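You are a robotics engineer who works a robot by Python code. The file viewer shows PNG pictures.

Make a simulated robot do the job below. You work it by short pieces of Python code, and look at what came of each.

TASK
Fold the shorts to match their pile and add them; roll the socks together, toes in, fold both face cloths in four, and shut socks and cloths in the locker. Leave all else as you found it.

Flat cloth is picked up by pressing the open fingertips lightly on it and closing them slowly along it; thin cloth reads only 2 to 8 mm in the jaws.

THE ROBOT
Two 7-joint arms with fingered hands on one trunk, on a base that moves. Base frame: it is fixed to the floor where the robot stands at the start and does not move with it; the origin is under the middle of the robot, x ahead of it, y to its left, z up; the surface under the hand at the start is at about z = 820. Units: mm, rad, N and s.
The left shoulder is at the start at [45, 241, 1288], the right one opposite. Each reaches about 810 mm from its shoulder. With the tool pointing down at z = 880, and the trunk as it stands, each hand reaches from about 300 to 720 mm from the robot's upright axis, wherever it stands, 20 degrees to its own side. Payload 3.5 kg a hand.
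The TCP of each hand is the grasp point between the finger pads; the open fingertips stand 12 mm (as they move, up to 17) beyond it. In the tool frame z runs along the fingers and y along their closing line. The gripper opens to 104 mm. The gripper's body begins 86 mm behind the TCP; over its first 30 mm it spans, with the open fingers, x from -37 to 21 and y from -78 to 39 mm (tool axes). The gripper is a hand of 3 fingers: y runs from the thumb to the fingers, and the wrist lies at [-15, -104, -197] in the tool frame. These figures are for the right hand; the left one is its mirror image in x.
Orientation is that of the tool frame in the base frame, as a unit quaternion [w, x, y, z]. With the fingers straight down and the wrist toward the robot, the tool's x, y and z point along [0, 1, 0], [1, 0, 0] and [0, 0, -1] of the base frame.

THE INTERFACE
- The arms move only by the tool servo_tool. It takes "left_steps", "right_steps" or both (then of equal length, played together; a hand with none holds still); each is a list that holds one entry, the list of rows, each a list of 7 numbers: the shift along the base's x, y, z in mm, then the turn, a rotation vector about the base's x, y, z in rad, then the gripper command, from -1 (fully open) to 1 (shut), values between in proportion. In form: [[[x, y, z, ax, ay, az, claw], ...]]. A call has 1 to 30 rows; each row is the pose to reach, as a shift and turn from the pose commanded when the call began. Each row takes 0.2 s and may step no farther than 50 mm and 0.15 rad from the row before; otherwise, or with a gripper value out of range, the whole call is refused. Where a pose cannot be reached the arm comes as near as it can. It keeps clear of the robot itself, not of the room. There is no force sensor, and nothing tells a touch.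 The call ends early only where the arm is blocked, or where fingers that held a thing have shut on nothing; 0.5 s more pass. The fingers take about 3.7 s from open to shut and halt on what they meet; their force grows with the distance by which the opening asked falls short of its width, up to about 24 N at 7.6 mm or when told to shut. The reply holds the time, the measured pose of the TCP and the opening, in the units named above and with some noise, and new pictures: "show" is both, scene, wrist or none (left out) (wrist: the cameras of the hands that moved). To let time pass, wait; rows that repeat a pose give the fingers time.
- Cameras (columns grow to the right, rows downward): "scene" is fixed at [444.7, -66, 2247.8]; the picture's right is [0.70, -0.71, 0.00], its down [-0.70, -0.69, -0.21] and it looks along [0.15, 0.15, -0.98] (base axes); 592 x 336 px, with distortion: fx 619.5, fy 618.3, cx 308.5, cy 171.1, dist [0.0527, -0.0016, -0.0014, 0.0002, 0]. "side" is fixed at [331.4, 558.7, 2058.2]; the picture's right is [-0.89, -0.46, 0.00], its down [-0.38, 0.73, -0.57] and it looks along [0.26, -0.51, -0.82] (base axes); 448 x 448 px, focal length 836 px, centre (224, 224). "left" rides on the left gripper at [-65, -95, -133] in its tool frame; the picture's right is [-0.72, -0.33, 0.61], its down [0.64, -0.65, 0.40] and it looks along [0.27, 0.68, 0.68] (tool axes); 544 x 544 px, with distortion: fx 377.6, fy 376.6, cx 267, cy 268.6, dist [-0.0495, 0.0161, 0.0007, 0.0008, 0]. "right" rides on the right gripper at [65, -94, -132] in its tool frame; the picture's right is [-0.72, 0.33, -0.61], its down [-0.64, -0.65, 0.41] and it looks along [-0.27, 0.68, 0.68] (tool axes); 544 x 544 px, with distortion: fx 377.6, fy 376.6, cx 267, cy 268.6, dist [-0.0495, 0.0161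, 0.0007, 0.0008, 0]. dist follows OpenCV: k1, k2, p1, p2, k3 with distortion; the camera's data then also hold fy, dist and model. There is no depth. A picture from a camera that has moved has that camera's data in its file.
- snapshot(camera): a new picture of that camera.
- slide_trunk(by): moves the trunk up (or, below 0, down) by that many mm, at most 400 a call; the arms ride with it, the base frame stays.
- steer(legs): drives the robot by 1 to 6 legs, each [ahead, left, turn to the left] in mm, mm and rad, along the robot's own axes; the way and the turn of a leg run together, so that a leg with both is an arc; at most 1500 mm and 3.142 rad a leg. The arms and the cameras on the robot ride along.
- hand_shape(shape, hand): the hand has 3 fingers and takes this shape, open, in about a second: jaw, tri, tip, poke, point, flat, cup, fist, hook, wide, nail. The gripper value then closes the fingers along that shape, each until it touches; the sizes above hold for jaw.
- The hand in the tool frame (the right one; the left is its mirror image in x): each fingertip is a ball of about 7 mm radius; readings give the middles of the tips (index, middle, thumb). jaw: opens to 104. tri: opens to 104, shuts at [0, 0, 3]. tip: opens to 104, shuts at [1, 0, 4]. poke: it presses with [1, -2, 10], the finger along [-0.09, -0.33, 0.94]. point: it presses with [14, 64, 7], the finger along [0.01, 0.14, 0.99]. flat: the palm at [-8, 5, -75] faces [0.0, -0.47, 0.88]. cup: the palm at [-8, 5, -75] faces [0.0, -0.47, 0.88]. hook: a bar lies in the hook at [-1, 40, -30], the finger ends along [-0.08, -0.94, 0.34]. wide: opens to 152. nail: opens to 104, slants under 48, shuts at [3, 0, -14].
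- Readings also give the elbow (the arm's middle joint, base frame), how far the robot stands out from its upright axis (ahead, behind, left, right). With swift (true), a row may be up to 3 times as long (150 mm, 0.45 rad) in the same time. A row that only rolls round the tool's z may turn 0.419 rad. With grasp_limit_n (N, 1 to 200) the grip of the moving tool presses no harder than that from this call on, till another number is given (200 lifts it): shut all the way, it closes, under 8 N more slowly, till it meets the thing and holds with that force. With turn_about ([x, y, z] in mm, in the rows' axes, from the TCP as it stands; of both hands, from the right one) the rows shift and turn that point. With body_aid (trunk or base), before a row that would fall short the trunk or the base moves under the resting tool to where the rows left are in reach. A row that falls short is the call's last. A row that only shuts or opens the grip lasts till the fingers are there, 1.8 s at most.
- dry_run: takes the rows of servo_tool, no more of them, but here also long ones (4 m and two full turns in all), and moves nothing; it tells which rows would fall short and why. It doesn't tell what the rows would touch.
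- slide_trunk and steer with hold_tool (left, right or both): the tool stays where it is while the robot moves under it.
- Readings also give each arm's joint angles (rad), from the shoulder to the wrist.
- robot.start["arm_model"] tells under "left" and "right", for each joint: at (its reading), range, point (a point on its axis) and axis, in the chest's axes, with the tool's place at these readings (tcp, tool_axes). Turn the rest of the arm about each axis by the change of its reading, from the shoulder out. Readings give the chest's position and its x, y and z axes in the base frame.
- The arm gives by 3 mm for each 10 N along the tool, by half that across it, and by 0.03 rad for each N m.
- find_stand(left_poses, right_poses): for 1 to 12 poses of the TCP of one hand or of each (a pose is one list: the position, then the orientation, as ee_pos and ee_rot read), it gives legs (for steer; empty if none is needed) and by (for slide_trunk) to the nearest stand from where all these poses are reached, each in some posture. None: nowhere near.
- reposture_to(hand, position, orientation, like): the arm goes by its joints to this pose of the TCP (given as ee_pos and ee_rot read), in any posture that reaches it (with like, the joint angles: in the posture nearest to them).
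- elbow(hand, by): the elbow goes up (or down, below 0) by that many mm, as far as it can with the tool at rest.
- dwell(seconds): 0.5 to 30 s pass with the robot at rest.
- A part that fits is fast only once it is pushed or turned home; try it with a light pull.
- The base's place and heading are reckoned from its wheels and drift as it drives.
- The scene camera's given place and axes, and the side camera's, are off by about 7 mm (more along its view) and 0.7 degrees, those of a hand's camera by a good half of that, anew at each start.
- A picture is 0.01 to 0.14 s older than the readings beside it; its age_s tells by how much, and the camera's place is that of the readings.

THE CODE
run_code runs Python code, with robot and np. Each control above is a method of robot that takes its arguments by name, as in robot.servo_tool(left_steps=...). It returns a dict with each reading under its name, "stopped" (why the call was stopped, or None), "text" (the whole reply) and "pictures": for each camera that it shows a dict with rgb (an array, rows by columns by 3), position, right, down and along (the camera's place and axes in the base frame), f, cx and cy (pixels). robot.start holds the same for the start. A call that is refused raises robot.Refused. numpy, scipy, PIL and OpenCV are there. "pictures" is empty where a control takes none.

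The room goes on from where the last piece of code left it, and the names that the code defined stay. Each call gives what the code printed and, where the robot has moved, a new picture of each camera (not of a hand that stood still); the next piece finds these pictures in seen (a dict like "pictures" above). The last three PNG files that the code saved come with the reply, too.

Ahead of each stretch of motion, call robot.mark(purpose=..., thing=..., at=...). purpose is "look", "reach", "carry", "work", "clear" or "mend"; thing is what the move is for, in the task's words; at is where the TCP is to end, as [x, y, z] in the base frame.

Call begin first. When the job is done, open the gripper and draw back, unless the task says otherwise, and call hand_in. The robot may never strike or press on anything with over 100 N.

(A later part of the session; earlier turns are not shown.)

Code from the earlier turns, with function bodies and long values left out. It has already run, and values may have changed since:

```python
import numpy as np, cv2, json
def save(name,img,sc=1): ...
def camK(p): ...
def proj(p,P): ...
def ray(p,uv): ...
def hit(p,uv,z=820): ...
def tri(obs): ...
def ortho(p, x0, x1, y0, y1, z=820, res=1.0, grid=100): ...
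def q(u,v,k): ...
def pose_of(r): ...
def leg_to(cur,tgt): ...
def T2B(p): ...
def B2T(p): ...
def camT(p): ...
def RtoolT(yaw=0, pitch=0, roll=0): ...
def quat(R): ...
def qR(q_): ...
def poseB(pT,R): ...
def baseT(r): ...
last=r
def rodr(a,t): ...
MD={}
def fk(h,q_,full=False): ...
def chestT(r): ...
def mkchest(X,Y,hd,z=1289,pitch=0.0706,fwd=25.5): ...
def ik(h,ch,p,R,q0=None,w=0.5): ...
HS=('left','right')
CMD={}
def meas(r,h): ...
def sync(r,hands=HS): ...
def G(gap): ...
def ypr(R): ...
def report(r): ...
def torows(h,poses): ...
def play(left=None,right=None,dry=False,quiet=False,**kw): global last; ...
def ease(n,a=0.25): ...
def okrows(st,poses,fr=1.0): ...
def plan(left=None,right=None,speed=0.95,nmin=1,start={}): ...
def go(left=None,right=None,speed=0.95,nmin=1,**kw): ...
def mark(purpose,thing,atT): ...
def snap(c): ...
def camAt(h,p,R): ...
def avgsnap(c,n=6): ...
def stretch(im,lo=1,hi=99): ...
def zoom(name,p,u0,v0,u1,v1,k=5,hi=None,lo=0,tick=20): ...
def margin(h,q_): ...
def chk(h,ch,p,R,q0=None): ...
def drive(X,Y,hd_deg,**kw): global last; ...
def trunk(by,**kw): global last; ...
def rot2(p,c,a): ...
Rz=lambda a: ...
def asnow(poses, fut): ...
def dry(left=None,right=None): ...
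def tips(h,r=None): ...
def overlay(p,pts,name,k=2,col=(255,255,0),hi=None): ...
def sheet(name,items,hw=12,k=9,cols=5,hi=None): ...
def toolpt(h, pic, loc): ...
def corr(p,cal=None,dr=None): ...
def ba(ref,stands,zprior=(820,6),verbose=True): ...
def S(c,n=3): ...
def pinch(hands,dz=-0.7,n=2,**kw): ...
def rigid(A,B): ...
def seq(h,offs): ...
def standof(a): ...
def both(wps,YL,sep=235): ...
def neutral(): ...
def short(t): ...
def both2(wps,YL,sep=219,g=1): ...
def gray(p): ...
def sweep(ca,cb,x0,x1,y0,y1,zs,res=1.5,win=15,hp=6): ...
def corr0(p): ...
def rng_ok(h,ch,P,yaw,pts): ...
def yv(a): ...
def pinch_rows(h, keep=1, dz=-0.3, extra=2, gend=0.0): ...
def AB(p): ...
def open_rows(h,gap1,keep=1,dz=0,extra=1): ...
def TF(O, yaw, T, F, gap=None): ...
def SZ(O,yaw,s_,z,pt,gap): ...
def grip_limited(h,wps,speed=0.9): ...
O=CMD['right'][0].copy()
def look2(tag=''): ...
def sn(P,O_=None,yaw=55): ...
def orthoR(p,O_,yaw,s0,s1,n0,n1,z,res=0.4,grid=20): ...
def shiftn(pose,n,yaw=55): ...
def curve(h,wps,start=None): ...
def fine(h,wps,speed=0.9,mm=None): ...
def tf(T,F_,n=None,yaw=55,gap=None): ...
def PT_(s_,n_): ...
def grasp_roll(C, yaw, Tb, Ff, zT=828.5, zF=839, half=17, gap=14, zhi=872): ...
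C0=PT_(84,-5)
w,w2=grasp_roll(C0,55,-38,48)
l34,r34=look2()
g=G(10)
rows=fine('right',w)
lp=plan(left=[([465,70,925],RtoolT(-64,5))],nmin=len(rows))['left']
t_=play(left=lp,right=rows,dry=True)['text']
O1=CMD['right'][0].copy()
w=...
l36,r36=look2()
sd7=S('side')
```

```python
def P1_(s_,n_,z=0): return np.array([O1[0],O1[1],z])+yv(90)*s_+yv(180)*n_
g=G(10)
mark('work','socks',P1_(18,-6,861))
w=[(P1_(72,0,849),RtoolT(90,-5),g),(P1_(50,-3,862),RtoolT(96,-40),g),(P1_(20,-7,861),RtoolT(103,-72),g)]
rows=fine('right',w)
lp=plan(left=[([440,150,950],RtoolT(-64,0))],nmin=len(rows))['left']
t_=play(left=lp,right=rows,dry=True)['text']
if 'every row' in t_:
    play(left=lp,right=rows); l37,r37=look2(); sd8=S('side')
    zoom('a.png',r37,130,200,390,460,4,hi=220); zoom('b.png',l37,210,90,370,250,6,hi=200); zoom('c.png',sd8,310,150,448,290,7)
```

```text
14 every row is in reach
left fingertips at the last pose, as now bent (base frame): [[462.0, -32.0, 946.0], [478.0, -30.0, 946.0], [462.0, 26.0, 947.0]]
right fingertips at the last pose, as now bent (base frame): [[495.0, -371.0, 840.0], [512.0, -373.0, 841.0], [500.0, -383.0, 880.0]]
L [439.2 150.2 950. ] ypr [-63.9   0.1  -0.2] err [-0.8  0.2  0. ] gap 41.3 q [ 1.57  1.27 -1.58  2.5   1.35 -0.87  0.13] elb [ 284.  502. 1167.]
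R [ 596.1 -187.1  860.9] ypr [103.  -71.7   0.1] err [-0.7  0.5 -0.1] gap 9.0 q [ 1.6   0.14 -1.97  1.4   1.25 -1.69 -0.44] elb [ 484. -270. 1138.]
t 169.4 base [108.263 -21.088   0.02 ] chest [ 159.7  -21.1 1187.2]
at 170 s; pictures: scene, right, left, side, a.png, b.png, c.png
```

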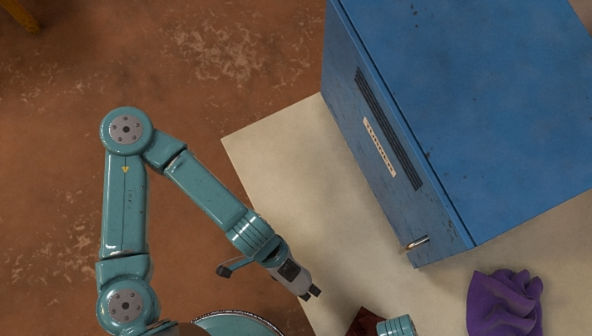

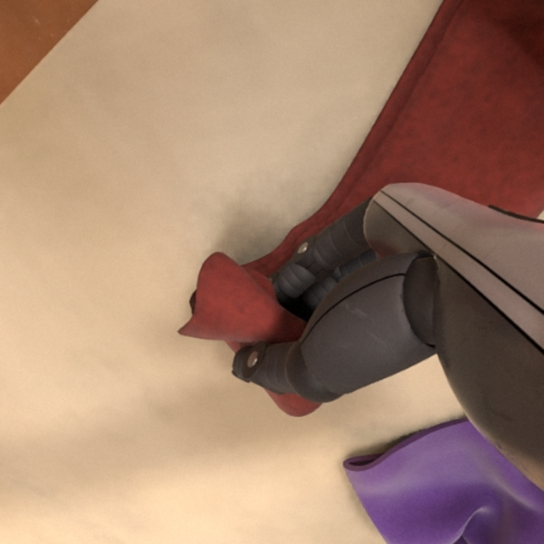

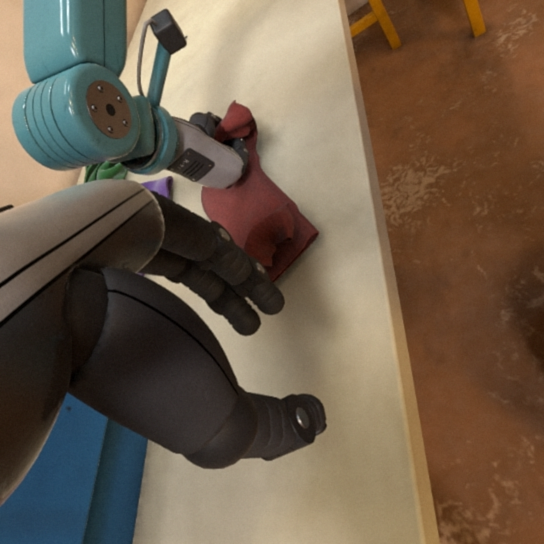

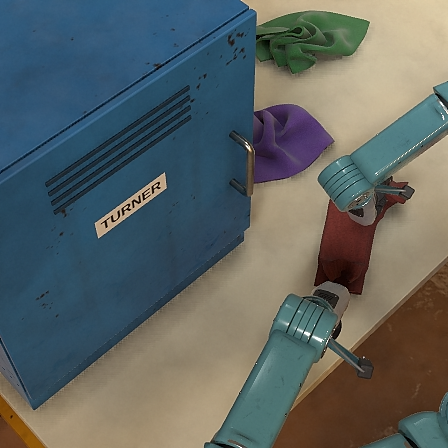

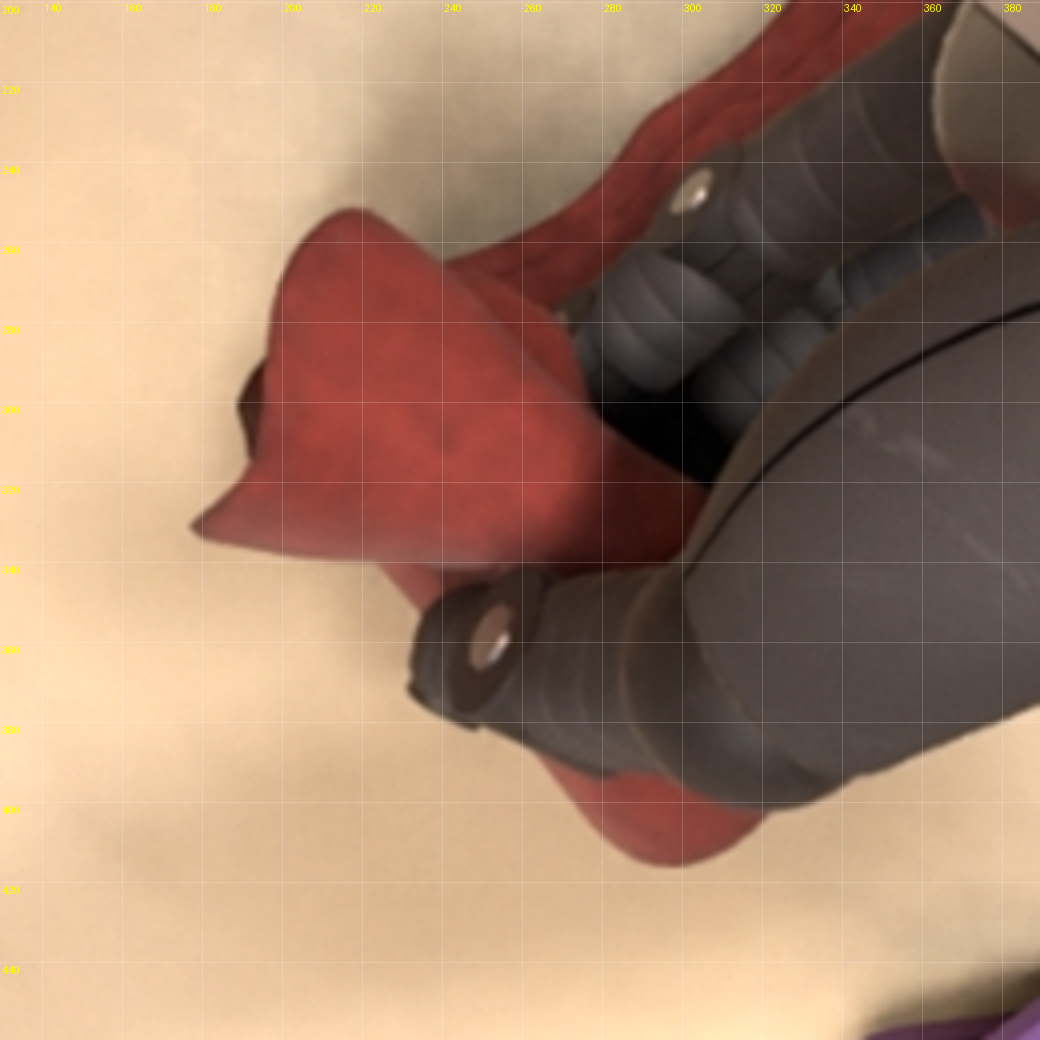

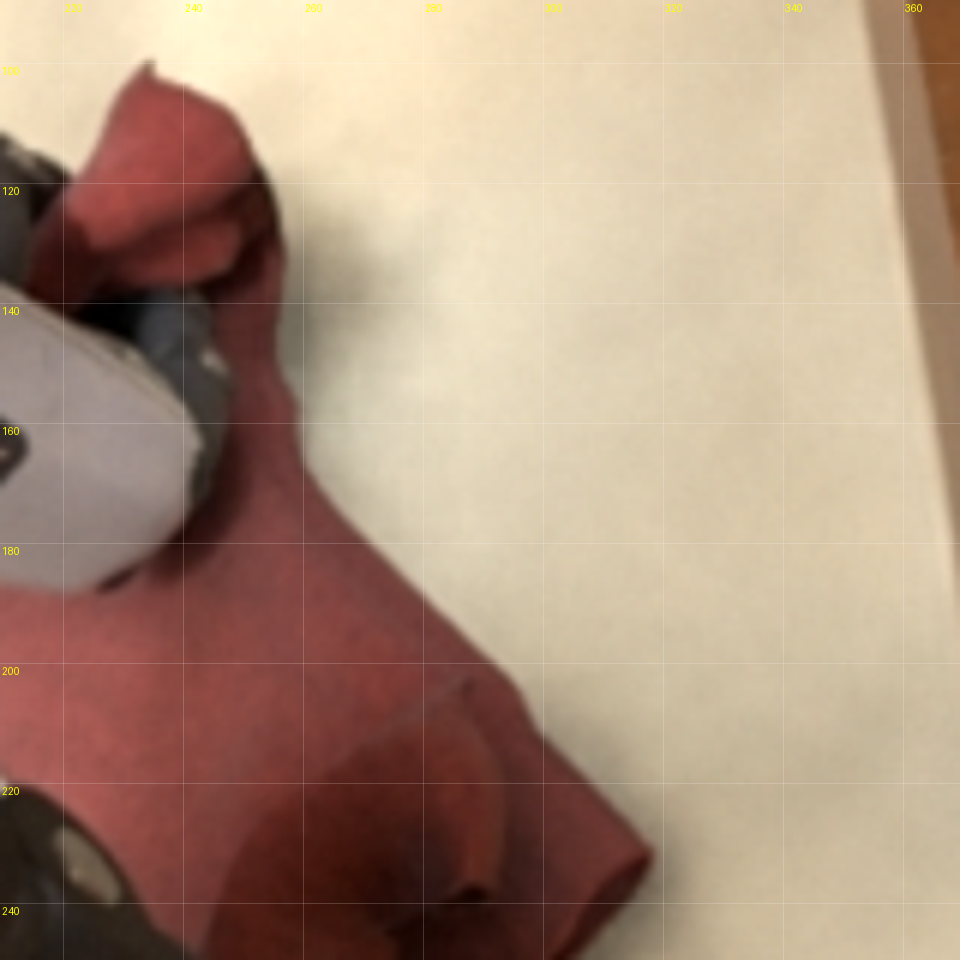

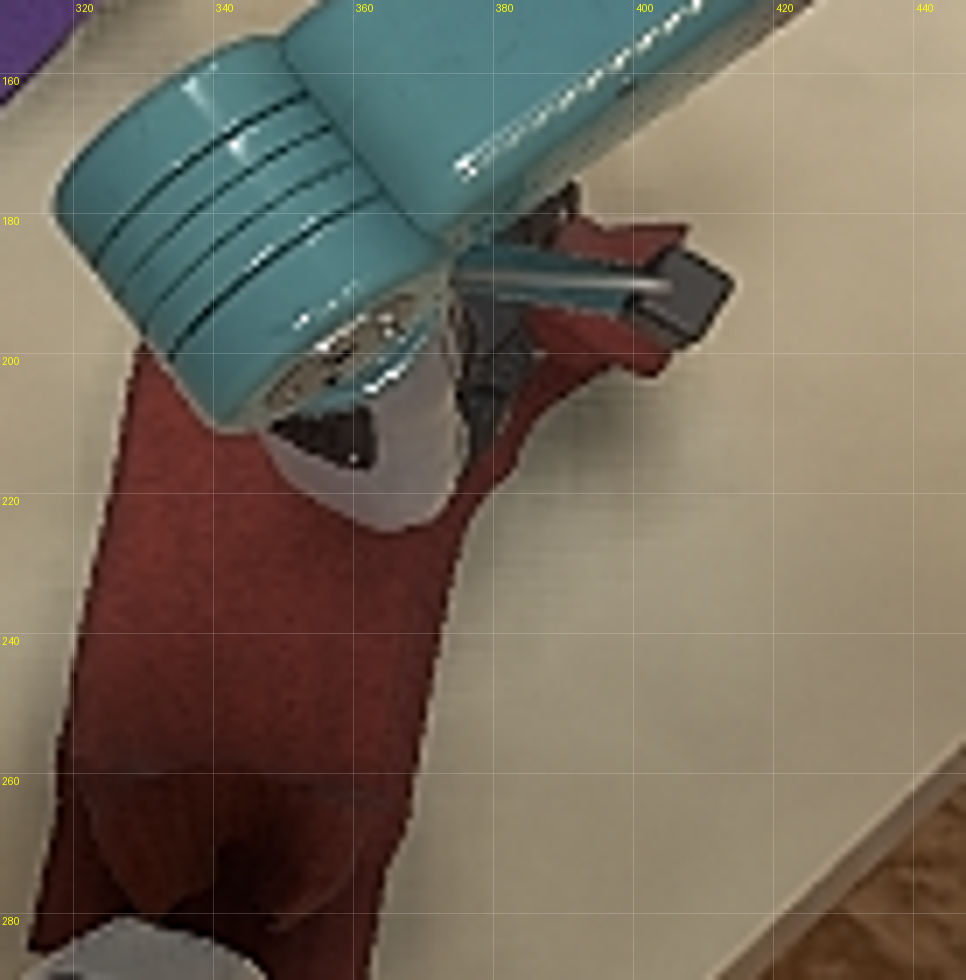

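```python
O2=CMD['right'][0].copy()
w=[(O2+yv(103)*10+[0,0,-7],RtoolT(104,-58),g)]+[TF(O2,y,T,F_) for y,T,F_ in[(104,(3,862),(38,837)),(104,(4,858),(62,837)),(104,(4,860),(80,846))]]
play(right=fine('right',w)); l38,r38=look2(); sd9=S('side')
zoom('a.png',r38,100,200,400,520,3.2,hi=220); zoom('b.png',l38,190,80,350,240,6,hi=200)
save('c.png',np.hstack([orthoR(r38,O2,104,-60,240,-80,140,838,res=0.5),orthoR(sd9,O2,104,-60,240,-80,140,838,res=0.5)]))
```

```text
L [439.1 150.3 949.9] ypr [-63.9   0.1  -0.2] err [-0.9  0.3 -0.1] gap 41.3 q [ 1.56  1.27 -1.58  2.5   1.34 -0.87  0.13] elb [ 284.  502. 1168.]
R [ 586.8 -145.9  856.3] ypr [104.  -10.8  -0. ] err [ 0.4  0.4 -0.1] gap 63.6 q [ 1.44  0.65 -1.55  1.57  1.72 -1.14 -0.97] elb [ 436. -414. 1116.]
t 172.6 base [108.263 -21.088   0.02 ] chest [ 159.3  -21.  1188.7]
at 173 s; pictures: scene, right, side, a.png, b.png, c.png
```

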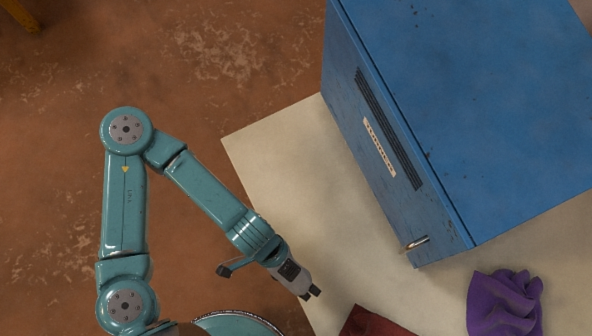

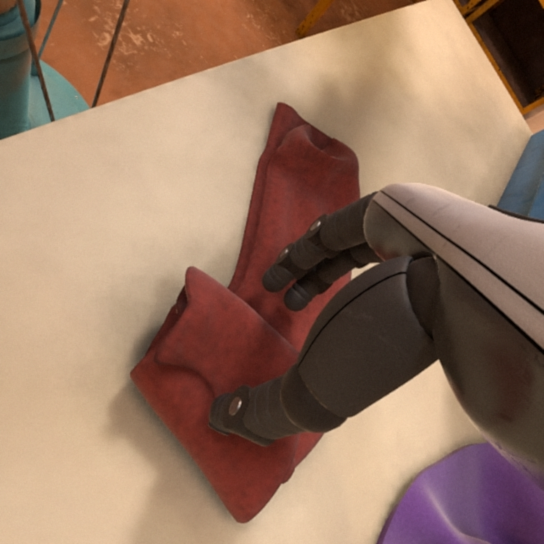

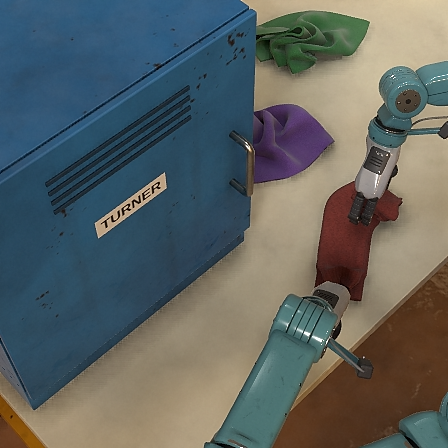

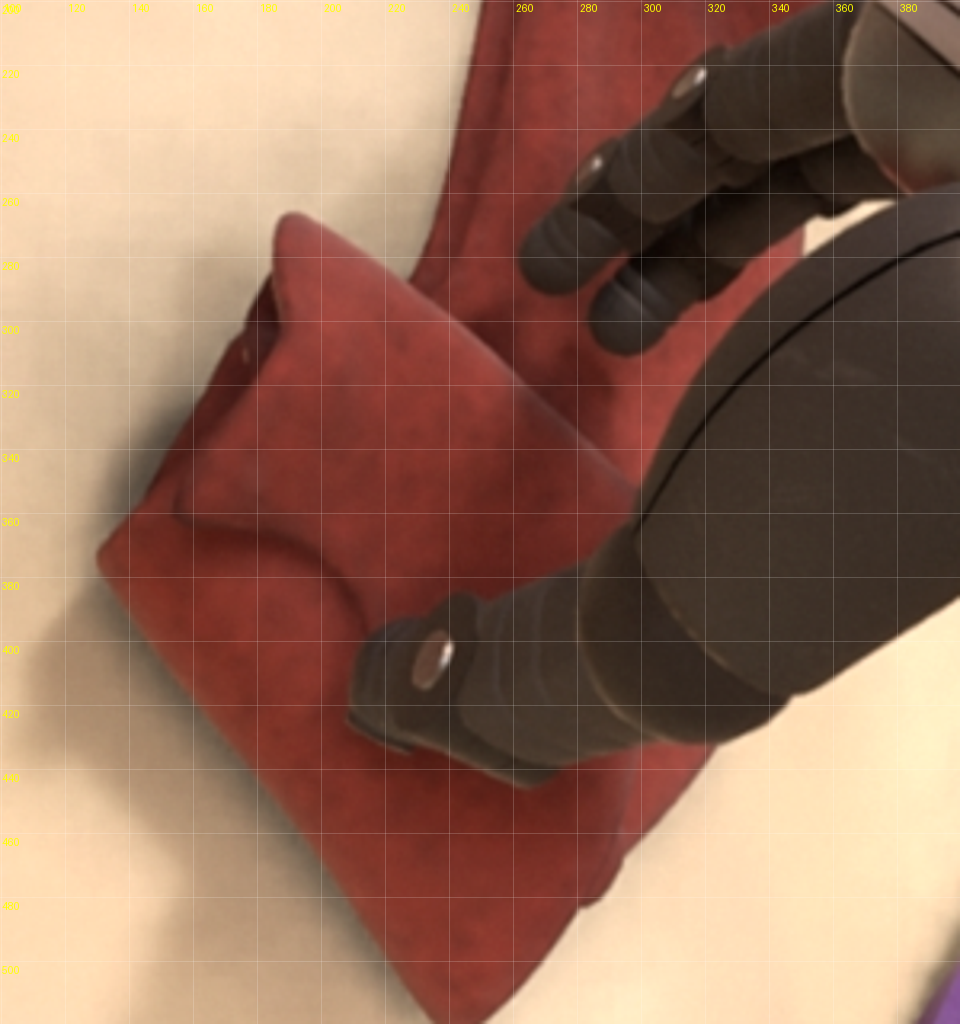

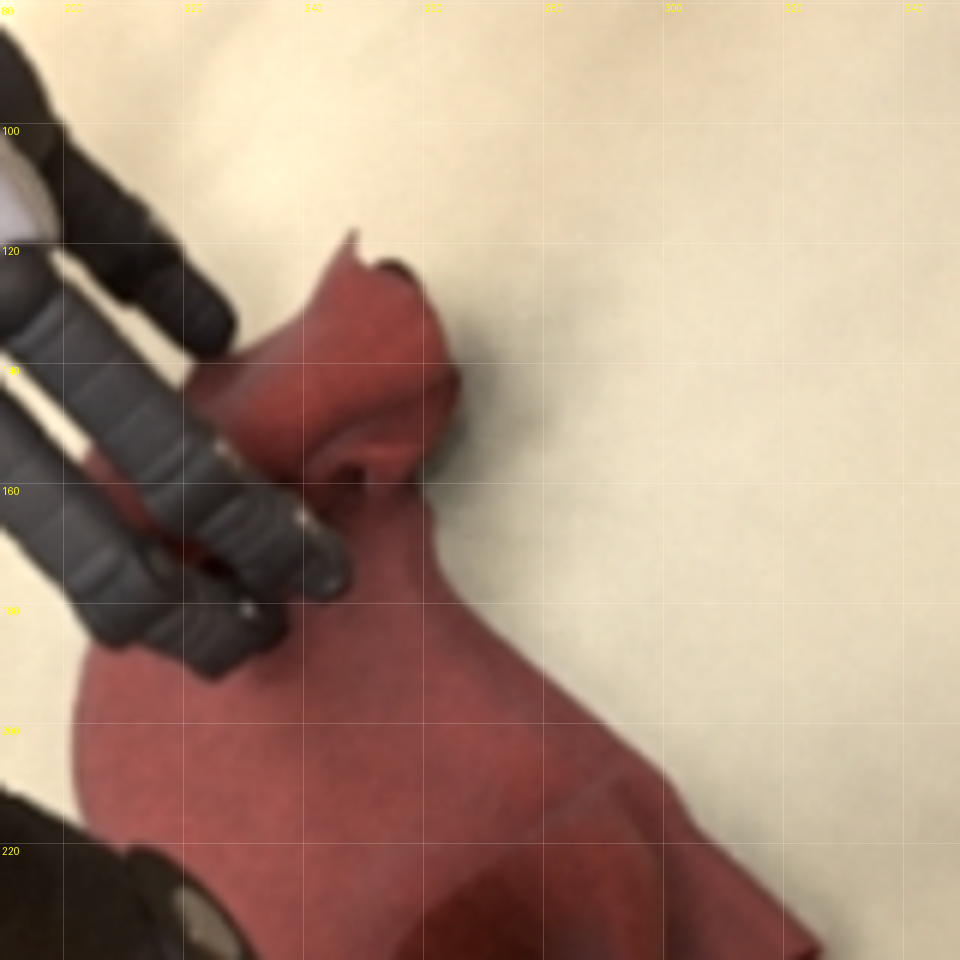

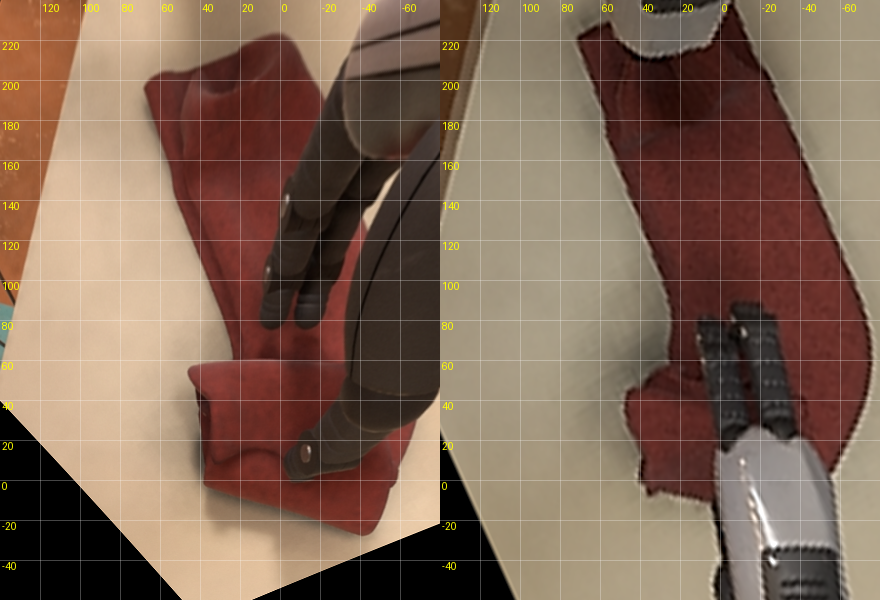

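```python
L,Rr=look2()
save('l.png',L['rgb'],1); save('r.png',Rr['rgb'],1)
```

```text
at 173 s; pictures: l.png, r.png
```

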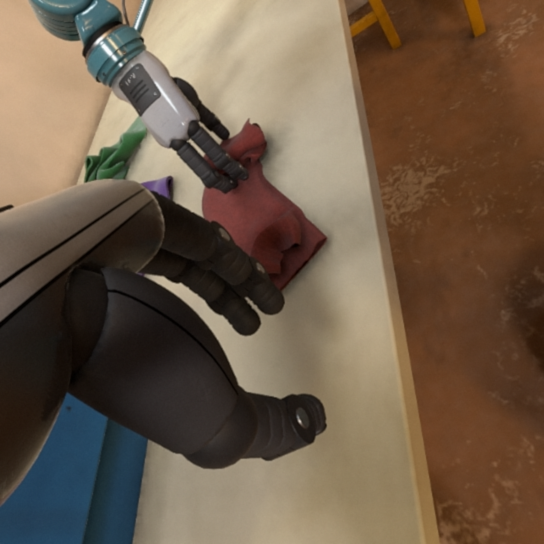

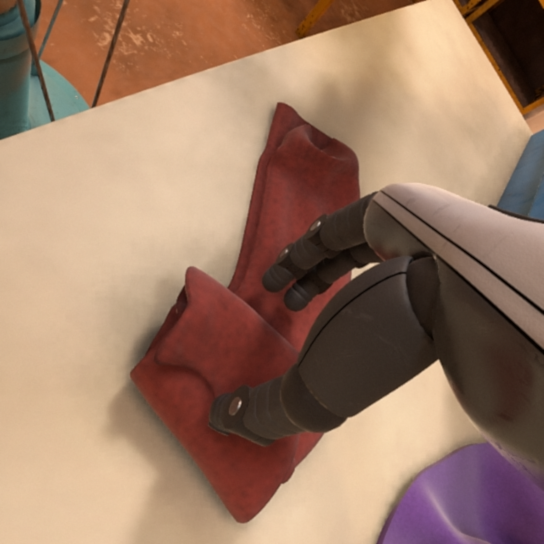

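```python
sd=S('side',4); sc=S('scene',4)
save('a.png',np.hstack([ortho(sd,430,830,-330,130,z=825,res=0.7,grid=50),ortho(sc,430,830,-330,130,z=825,res=0.7,grid=50)]))
save('b.png',orthoR(Rr,O2,104,-60,260,-120,120,835,res=0.4))
save('c.png',np.hstack([cv2.resize(sd['rgb'],(672,672)),cv2.resize(sc['rgb'],(1184,672))]))
print(report(last))
```

```text
L [439.1 150.3 949.9] ypr [-63.9   0.1  -0.2] err [-0.9  0.3 -0.1] gap 41.3 q [ 1.56  1.27 -1.58  2.5   1.34 -0.87  0.13] elb [ 284.  502. 1168.]
R [ 586.8 -145.9  856.3] ypr [104.  -10.8  -0. ] err [ 0.4  0.4 -0.1] gap 63.6 q [ 1.44  0.65 -1.55  1.57  1.72 -1.14 -0.97] elb [ 436. -414. 1116.]
t 172.6 base [108.263 -21.088   0.02 ] chest [ 159.3  -21.  1188.7]
None
at 173 s; pictures: a.png, b.png, c.png
```

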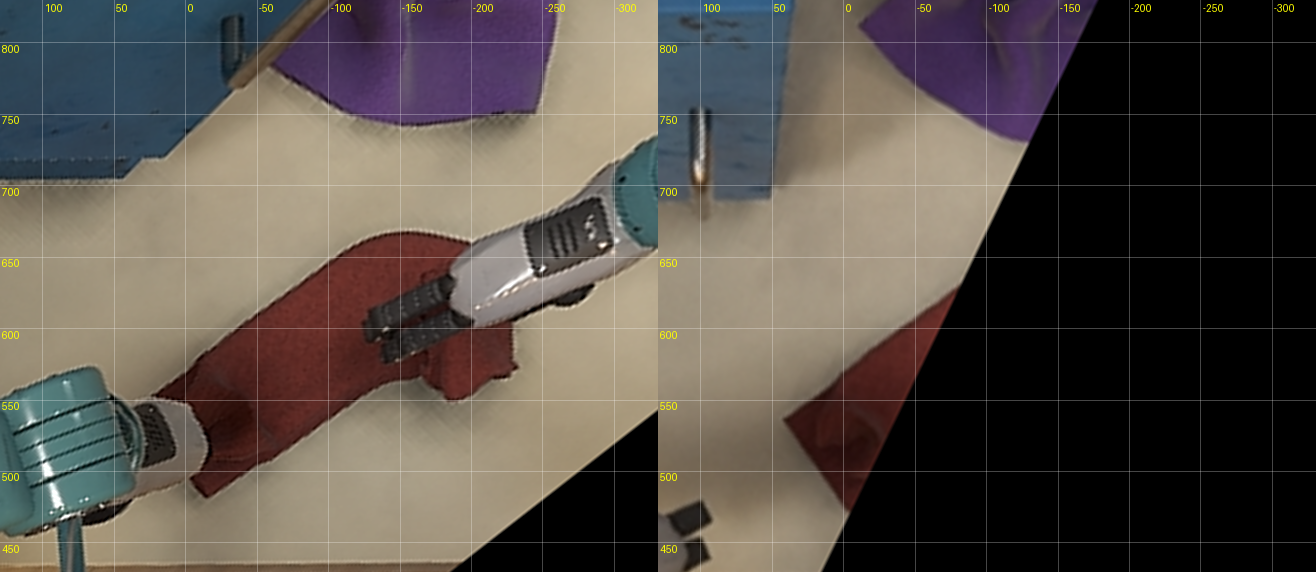

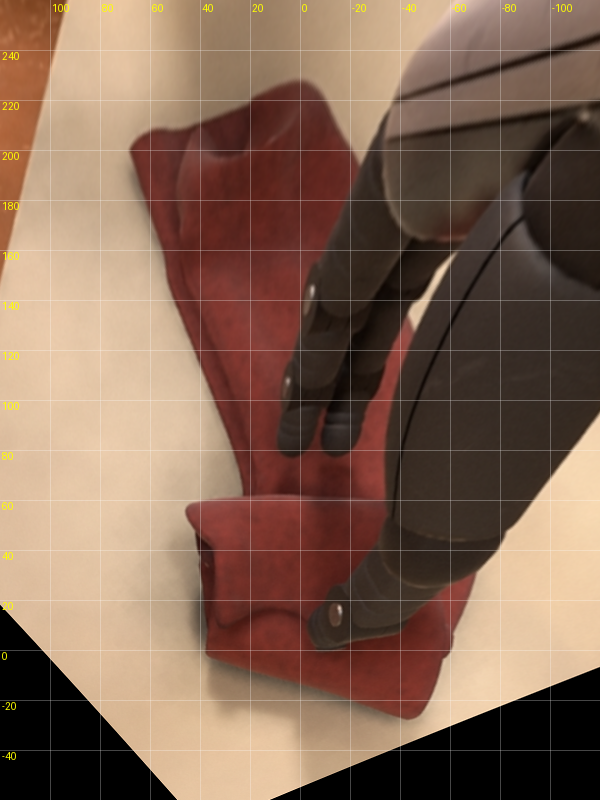

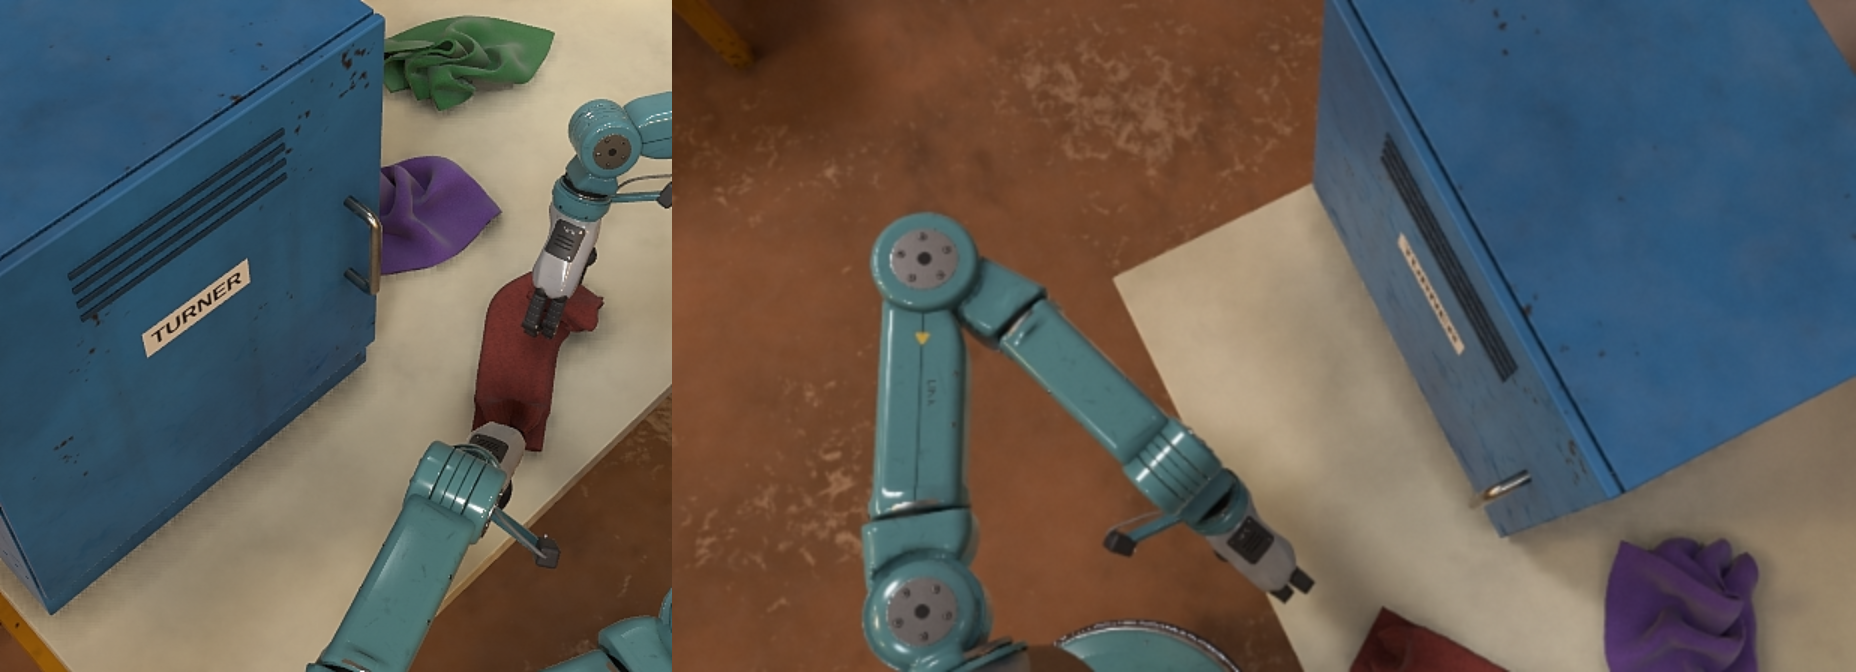

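```python
L=S('left',8); Rr=S('right',8)
zoom('a.png',L,180,100,340,300,k=5,hi=170)
zoom('b.png',Rr,110,230,350,530,k=3.5,hi=190)
sd=S('side',8); zoom('c.png',sd,300,160,420,310,k=6,hi=170)
for h in HS: print(h,np.round(MD[h]['rng'],2).tolist())
```

```text
left [[-1.15, 2.97], [-0.4, 2.57], [-2.57, 2.57], [0.03, 2.51], [-2.86, 2.86], [-2.01, 2.01], [-3.0, 3.0]]
right [[-1.15, 2.97], [-0.4, 2.57], [-2.57, 2.57], [0.03, 2.51], [-2.86, 2.86], [-2.01, 2.01], [-3.0, 3.0]]
at 173 s; pictures: a.png, b.png, c.png
```

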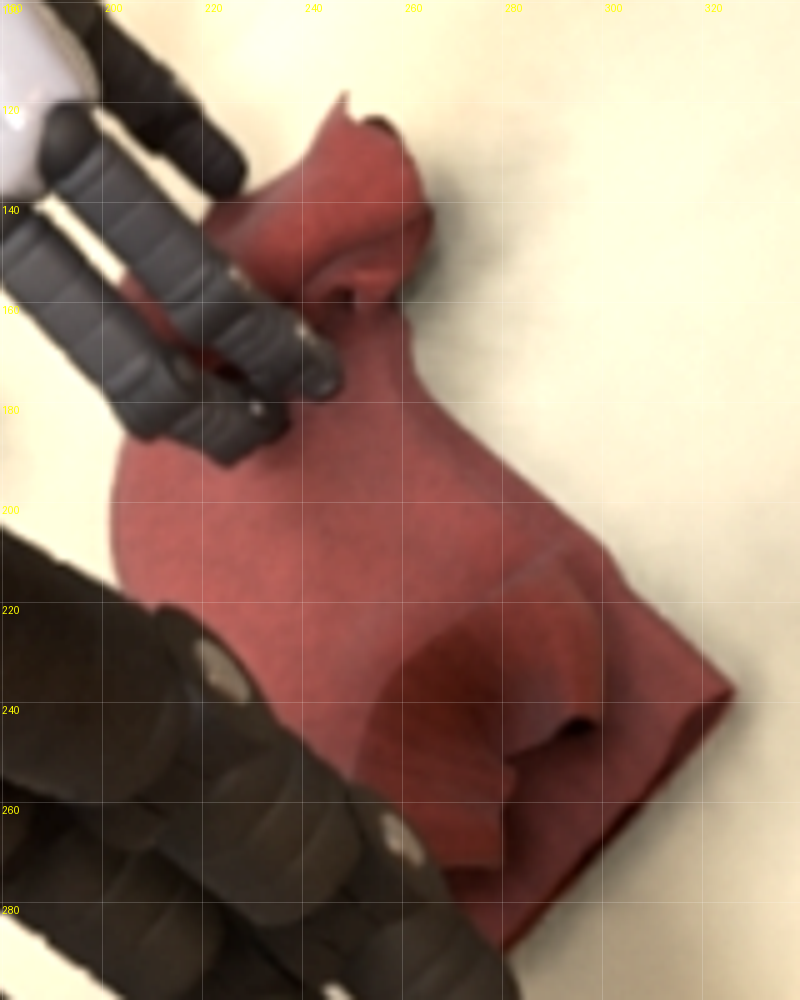

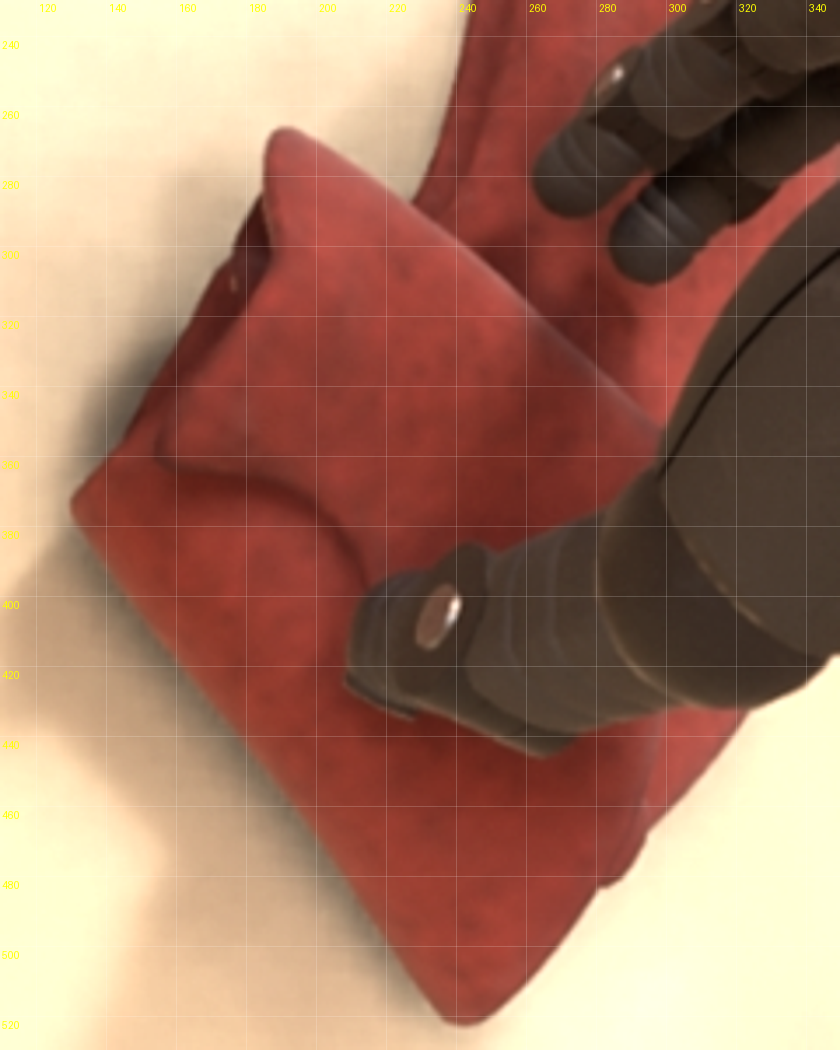

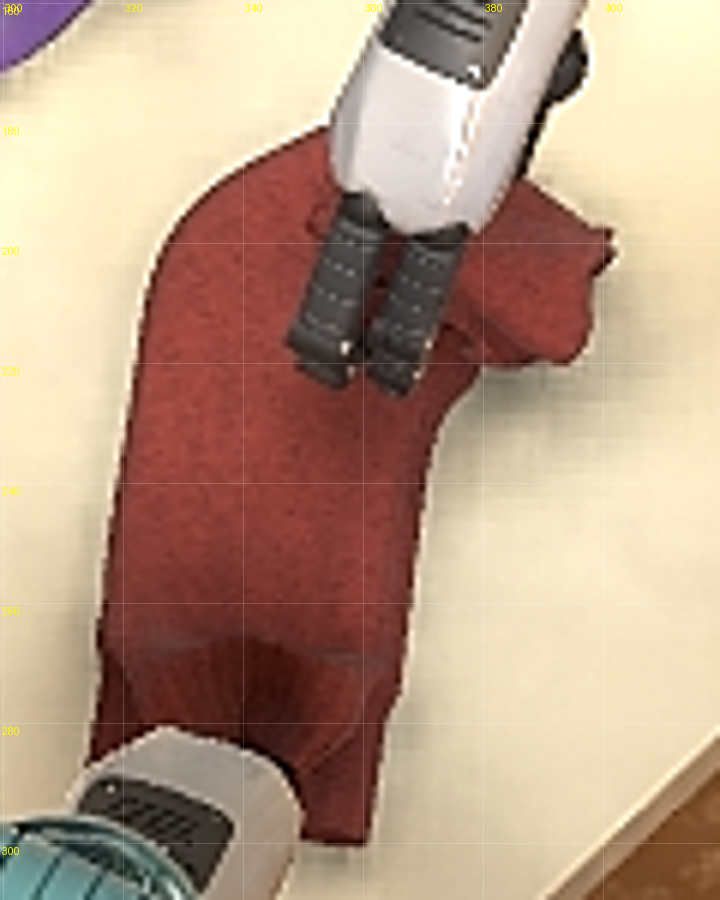

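```python
ch=chestT(last)
def LF(O_,yaw,T,F,n=0,gap=None):
    # left hand, fingers behind the roll; T,F = (s,z) of thumb and finger tip centres along the rolling direction yaw
    ps=TF(O_,yaw-180,(-T[0],T[1]),(-F[0],F[1]),gap)
    return (ps[0]+yv(yaw+90)*n,ps[1],ps[2])
def camof(h,p,R):
    off={'left':[-65,-95,-133],'right':[65,-94,-132]}[h]
    sg=1 if h=='right' else -1
    ax=np.array([[-0.72,0.33*sg,-0.61*sg],[-0.64*sg,-0.65,0.41],[-0.27*sg,0.68,0.68]])
    return p+R@off,ax@R.T
def pv(h,p,R,P):
    c,A=camof(h,p,R); v=(np.array(P,float)-c)@A.T
    return np.round(np.c_[267+377*v[:,0]/v[:,2],269+377*v[:,1]/v[:,2],v[:,2]]),np.round(c)
ql=np.array(last['left_joint angles']); qr=np.array(last['right_joint angles'])
for T,F in [((45,880),(-50,850)),((40,850),(-35,829)),((50,845),(20,832)),((62,840),(40,860)),((100,835),(60,862))]:
    ps=LF(O2,104,T,F,-5); ql,t=chk('left',ch,ps[0],ps[1],ql); print(np.round(ps[0]),np.round(ypr(ps[1])),t)
for T,F in [((190,850),(120,829)),((220,835),(180,868))]:
    ps=LF(O2,112,T,F,-5); ql,t=chk('left',ch,ps[0],ps[1],ql); print(np.round(ps[0]),np.round(ypr(ps[1])),t)
P=[np.r_[O2[0],O2[1],835]+yv(104)*s+yv(194)*n for s,n in((0,40),(60,40),(130,45),(220,70),(20,-50))]
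for pp,yw,pt in [((470,-290,880),30,20),((470,-270,880),45,25),((450,-250,880),30,30),((440,-270,900),40,20),((450,-260,870),40,35)]:
    R=RtoolT(yw,pt); q_,t=chk('right',ch,np.array(pp,float),R,qr); print(pp,yw,pt,t); a=pv('right',np.array(pp,float),R,P); print(a[0].tolist(),a[1])
```

```text
[ 603. -190.  868.] [-76. -18.   0.] l e=10 m=0.03 q=[ 1.48 -0.37 -1.57  0.7   1.46 -1.12 -0.29] elb=[290. 104. -24.] wr=[ 448. -126.  -37.]
[ 601. -185.  843.] [-76. -16.   0.] l e=4 m=0.03 q=[ 1.42 -0.37 -1.57  0.66  1.44 -1.06 -0.34] elb=[288. 104. -40.] wr=[ 453. -120.  -64.]
[ 594. -154.  842.] [-76. -23.   0.] l e=2 m=0.03 q=[ 1.43 -0.37 -1.57  0.66  1.4  -1.2  -0.32] elb=[288. 104. -37.] wr=[ 454. -120.  -61.]
[ 589. -135.  853.] [-76.  42.   0.] l e=0 m=0.54 q=[ 0.62  0.14 -0.77  1.4   1.57 -0.68 -1.18] elb=[ 213.  261. -233.] wr=[ 428.   85. -202.]
[ 582. -107.  851.] [-76.  34.  -0.] l e=0 m=0.63 q=[ 0.66  0.22 -0.81  1.53  1.36 -0.74 -0.89] elb=[ 218.  287. -224.] wr=[ 421.  100. -174.]
[544. -43. 843.] [-68. -17.   0.] l e=0 m=0.52 q=[ 1.03  0.15 -1.12  1.61  0.88 -1.49 -0.02] elb=[ 285.  261. -146.] wr=[397.  16. -71.]
[526.   2. 854.] [-68.  40.   0.] l e=0 m=0.59 q=[ 0.23  0.43 -0.48  1.92  1.41 -0.76 -0.99] elb=[ 108.  355. -266.] wr=[ 340.  213. -203.]
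(470, -290, 880) 30 20 r e=0 m=0.06 q=[ 0.99  1.68 -1.66  2.46  2.72  0.39 -1.55] elb=[  15. -543.    0.] wr=[ 188. -369. -134.]
[[205.0, 244.0, 287.0], [152.0, 185.0, 285.0], [85.0, 115.0, 279.0], [-32.0, 11.0, 255.0], [232.0, 209.0, 368.0]] [ 322. -300.  972.]
(470, -270, 880) 45 25 r e=0 m=0.18 q=[ 1.24  1.65 -1.88  2.33  1.77  0.1  -0.73] elb=[  20. -543.   -9.] wr=[ 210. -390. -146.]
[[239.0, 299.0, 292.0], [197.0, 241.0, 306.0], [147.0, 179.0, 317.0], [70.0, 97.0, 316.0], [270.0, 275.0, 379.0]] [ 324. -324.  960.]
(450, -250, 880) 30 30 r e=5 m=0.03 q=[ 0.75  1.58 -1.66  2.48  2.1   0.63 -1.13] elb=[  35. -542.  -20.] wr=[ 155. -343. -174.]
[[229.0, 304.0, 296.0], [175.0, 250.0, 296.0], [109.0, 186.0, 291.0], [-1.0, 93.0, 266.0], [239.0, 267.0, 383.0]] [ 290. -267.  947.]
(440, -270, 900) 40 20 r e=9 m=0.03 q=[ 2.07  1.93 -2.54  2.48  0.99 -0.31  0.01] elb=[ -49. -528.  -65.] wr=[ 180. -378. -120.]
[[245.0, 295.0, 323.0], [204.0, 241.0, 331.0], [156.0, 181.0, 336.0], [78.0, 101.0, 326.0], [272.0, 263.0, 407.0]] [ 296. -306.  992.]
(450, -260, 870) 40 35 r e=0 m=0.19 q=[ 1.07  1.61 -1.98  2.33  1.5   0.5  -0.6 ] elb=[  27. -543.  -17.] wr=[ 169. -381. -195.]
[[240.0, 315.0, 299.0], [191.0, 262.0, 310.0], [135.0, 203.0, 317.0], [49.0, 123.0, 308.0], [255.0, 292.0, 390.0]] [ 291. -308.  924.]
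at 173 s; pictures: none, as the robot has not moved
```

```python
for X,Y,hd in [(108,-110,0),(108,-150,0),(108,-190,0),(108,-60,-12),(108,-120,-10),(90,-120,-10)]:
    c2=mkchest(X,Y,np.radians(hd),1188,0.142,50); print('stand',X,Y,hd)
    ql=np.array([1.0,0.15,-1.1,1.5,1.0,-1.3,-0.1]); out=[]
    for yw,T,F in [(100,(-30,850),(-100,829)),(104,(40,850),(-35,829)),(104,(40,875),(0,832)),(104,(62,840),(40,860)),(112,(190,850),(120,829)),(112,(220,835),(180,868))]:
        ps=LF(O2,yw,T,F,-5); ql,e=ik('left',c2,ps[0],ps[1],ql); out.append((round(e),round(margin('left',ql),2)))
    print(out)
    for pp,yw,pt in [((470,-270,880),45,25),((480,-300,880),50,25)]:
        q_,t=chk('right',c2,np.array(pp,float),RtoolT(yw,pt),qr); print('  ',t)
```

```text
stand 108 -110 0
[(0, 0.04), (0, 0.36), (19, 0.03), (0, 0.7), (0, 0.43), (0, 0.6)]
   r e=0 m=0.06 q=[ 1.48  1.33 -2.15  2.45  2.68  0.46 -1.58] elb=[ 115. -527.  -25.] wr=[ 219. -297. -144.]
   r e=0 m=0.17 q=[-0.15  1.2  -0.26  2.34  1.07 -0.37 -0.18] elb=[  31. -519. -120.] wr=[ 241. -336. -141.]
stand 108 -150 0
[(0, 0.22), (0, 0.49), (0, 0.07), (0, 0.56), (0, 0.29), (0, 0.59)]
   r e=0 m=0.04 q=[ 0.06  0.96 -0.55  2.47  0.41 -0.65  0.34] elb=[  55. -480. -183.] wr=[ 219. -257. -144.]
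   r e=0 m=0.13 q=[ 0.01  1.06 -0.42  2.39  0.82 -0.52  0.01] elb=[  48. -497. -158.] wr=[ 241. -296. -141.]
stand 108 -190 0
[(0, 0.36), (0, 0.6), (0, 0.25), (0, 0.65), (0, 0.28), (0, 0.5)]
   r e=0 m=0.05 q=[ 0.19  0.84 -0.72  2.47  0.28 -0.78  0.41] elb=[  82. -452. -208.] wr=[ 219. -217. -144.]
   r e=0 m=0.11 q=[ 0.19  0.97 -0.63  2.41  0.58 -0.62  0.22] elb=[  78. -480. -176.] wr=[ 241. -256. -141.]
stand 108 -60 -12
[(0, 0.24), (0, 0.52), (0, 0.04), (0, 0.53), (0, 0.24), (0, 0.43)]
   r e=0 m=0.26 q=[ 0.53  1.14 -0.91  2.26  0.98 -0.4  -0.02] elb=[ 109. -505. -118.] wr=[ 285. -288. -134.]
   r e=0 m=0.39 q=[ 1.16  1.25 -1.57  2.13  1.77 -0.18 -0.7 ] elb=[ 132. -518.  -49.] wr=[ 315. -322. -130.]
stand 108 -120 -10
[(0, 0.41), (0, 0.61), (0, 0.25), (0, 0.79), (0, 0.35), (0, 0.5)]
   r e=0 m=0.18 q=[ 0.27  0.85 -0.64  2.34  0.75 -0.69  0.01] elb=[  99. -456. -197.] wr=[ 265. -239. -137.]
   r e=0 m=0.28 q=[ 0.62  1.09 -0.99  2.24  1.02 -0.42 -0.07] elb=[ 125. -498. -121.] wr=[ 293. -274. -133.]
stand 90 -120 -10
[(0, 0.37), (0, 0.63), (0, 0.25), (0, 0.69), (0, 0.32), (0, 0.55)]
   r e=0 m=0.23 q=[ 0.42  0.89 -0.77  2.28  0.74 -0.64  0.09] elb=[ 123. -461. -180.] wr=[ 282. -236. -135.]
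   r e=0 m=0.34 q=[ 0.7   1.06 -1.04  2.18  1.08 -0.42 -0.1 ] elb=[ 139. -492. -120.] wr=[ 311. -271. -131.]
at 173 s; pictures: none, as the robot has not moved
```

```python
ql=np.array(last['left_joint angles'])
P=[np.r_[O2[0],O2[1],835]+yv(104)*s+yv(194)*n for s,n in((0,40),(60,40),(60,-40))]+[np.array([600,-300,840.]),np.array([560,-430,840.])]
for pp,yw,pt in [((480,-40,880),-45,25),((490,-60,880),-35,20),((470,-40,890),-40,15),((480,-20,880),-50,30),((500,-70,890),-25,15)]:
    R=RtoolT(yw,pt); q_,t=chk('left',ch,np.array(pp,float),R,ql); print(pp,yw,pt,t); a=pv('left',np.array(pp,float),R,P); print(a[0].tolist(),a[1])
    print(dry(**plan(left=[(np.array(pp,float),R,G(10))])))
```

```text
(480, -40, 880) -45 25 l e=0 m=0.19 q=[ 0.76  0.6  -1.35  2.32 -0.02 -1.    0.88] elb=[ 206.  388. -188.] wr=[ 231.  113. -143.]
[[346.0, 220.0, 323.0], [330.0, 268.0, 284.0], [263.0, 298.0, 340.0], [352.0, 161.0, 402.0], [421.0, 76.0, 427.0]] [333.  15. 960.]
left hand would fall short: row 2 (row 2: joint 4 at its end (1 is at the shoulder); short by 20.0 mm and 0.052 rad; another posture of the arm reaches the last pose; with body_aid the robot looks for a place f
(490, -60, 880) -35 20 l e=0 m=0.25 q=[ 0.91  0.43 -1.48  2.26 -0.03 -1.31  1.08] elb=[ 248.  339. -173.] wr=[ 226.   64. -128.]
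[[363.0, 206.0, 288.0], [339.0, 266.0, 259.0], [268.0, 283.0, 321.0], [378.0, 125.0, 351.0], [473.0, 16.0, 353.0]] [342. -36. 972.]
left hand would fall short: row 2 (row 2: joint 4 at its end (1 is at the shoulder); short by 33.0 mm and 0.087 rad; another posture of the arm reaches the last pose; with body_aid the robot looks for a place f
(470, -40, 890) -40 15 l e=0 m=0.16 q=[ 1.    0.5  -1.48  2.36  0.16 -1.32  1.04] elb=[ 255.  360. -149.] wr=[ 223.   86. -105.]
[[336.0, 195.0, 322.0], [321.0, 249.0, 291.0], [253.0, 271.0, 348.0], [342.0, 123.0, 388.0], [417.0, 24.0, 398.0]] [332.  -9. 994.]
left hand would fall short: row 2, 3, 4 (row 2: joint 4 at its end (1 is at the shoulder); short by 40.0 mm and 0.105 rad; another posture of the arm reaches the last pose; with body_aid the robot looks for a p
(480, -20, 880) -50 30 l e=0 m=0.19 q=[ 0.58  0.71 -1.18  2.32  0.04 -0.74  0.69] elb=[ 164.  418. -199.] wr=[ 239.  151. -158.]
[[352.0, 229.0, 342.0], [339.0, 269.0, 299.0], [273.0, 305.0, 351.0], [354.0, 182.0, 430.0], [415.0, 109.0, 467.0]] [335.  52. 948.]
every row is in reach
(500, -70, 890) -25 15 l e=0 m=0.32 q=[ 1.07  0.28 -1.54  2.19  0.09 -1.56  1.27] elb=[ 281.  296. -143.] wr=[ 227.   24. -104.]
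[[394.0, 200.0, 263.0], [361.0, 271.0, 244.0], [285.0, 270.0, 310.0], [421.0, 96.0, 308.0], [556.0, -43.0, 287.0]] [358. -76. 994.]
left hand would fall short: row 2, 3 (row 2: joint 4 at its end (1 is at the shoulder); short by 37.0 mm and 0.122 rad; another posture of the arm reaches the last pose; with body_aid the robot looks for a plac
at 173 s; pictures: scene, side
```

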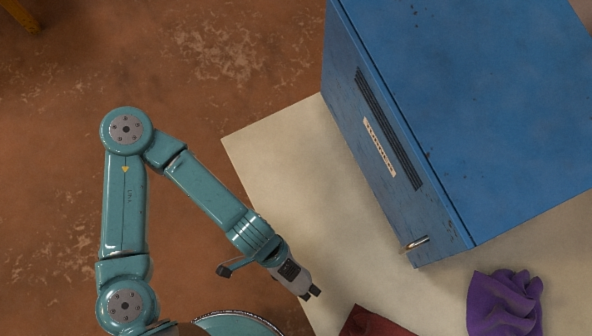

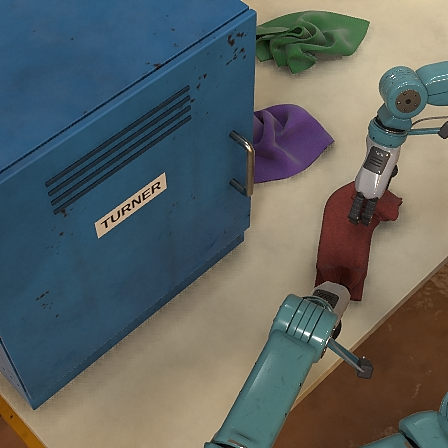

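```python
print([sn(t,O2,104) for t in tips('right')])
wl=[(np.array([495,70,915.]),RtoolT(-56,15),G(25)),(np.array([500,-45,885.]),RtoolT(-42,30),G(10))]
wr=[shiftn(TF(O2,104,(18,886),(84,844)),-2,104)]
pl=plan(left=wl,right=wr,nmin=6); t=dry(**pl); print(t, np.round(ypr(wr[0][1])),52*(1-wr[0][2]))
if 'short' not in t:
    mark('reach','socks',wr[0][0]); play(**pl)
    print([sn(t,O2,104) for t in tips('right')])
    L=S('left',8); Rr=S('right',8); zoom('a.png',L,230,170,430,370,k=5,hi=190)
```

```text
[array([ 79. ,   5.8, 845.4]), array([ 79.1, -11.8, 845. ]), array([  4.4,  -0.6, 860.5])]
every row is in reach [104. -32.   0.] 63.73042886243177
L [499.  -44.5 885. ] ypr [-41.6  30.1  -0.2] err [-1.   0.5  0. ] gap 11.7 q [ 0.82  0.6  -1.44  2.28 -0.19 -0.97  1.06] elb [340. 370. 982.]
R [ 585.5 -135.7  867.6] ypr [104.1 -32.6   0. ] err [-0.4  0.1 -0.4] gap 64.7 q [ 1.57  0.44 -1.69  1.59  1.48 -1.33 -0.63] elb [ 468. -358. 1142.]
t 175.2 base [108.263 -21.088   0.02 ] chest [ 159.3  -21.  1188.4]
[array([ 83.1,   4.3, 843.8]), array([ 82.5, -13. , 843.7]), array([ 18.8,  -1.8, 885.8])]
at 175 s; pictures: scene, right, left, side, a.png
```

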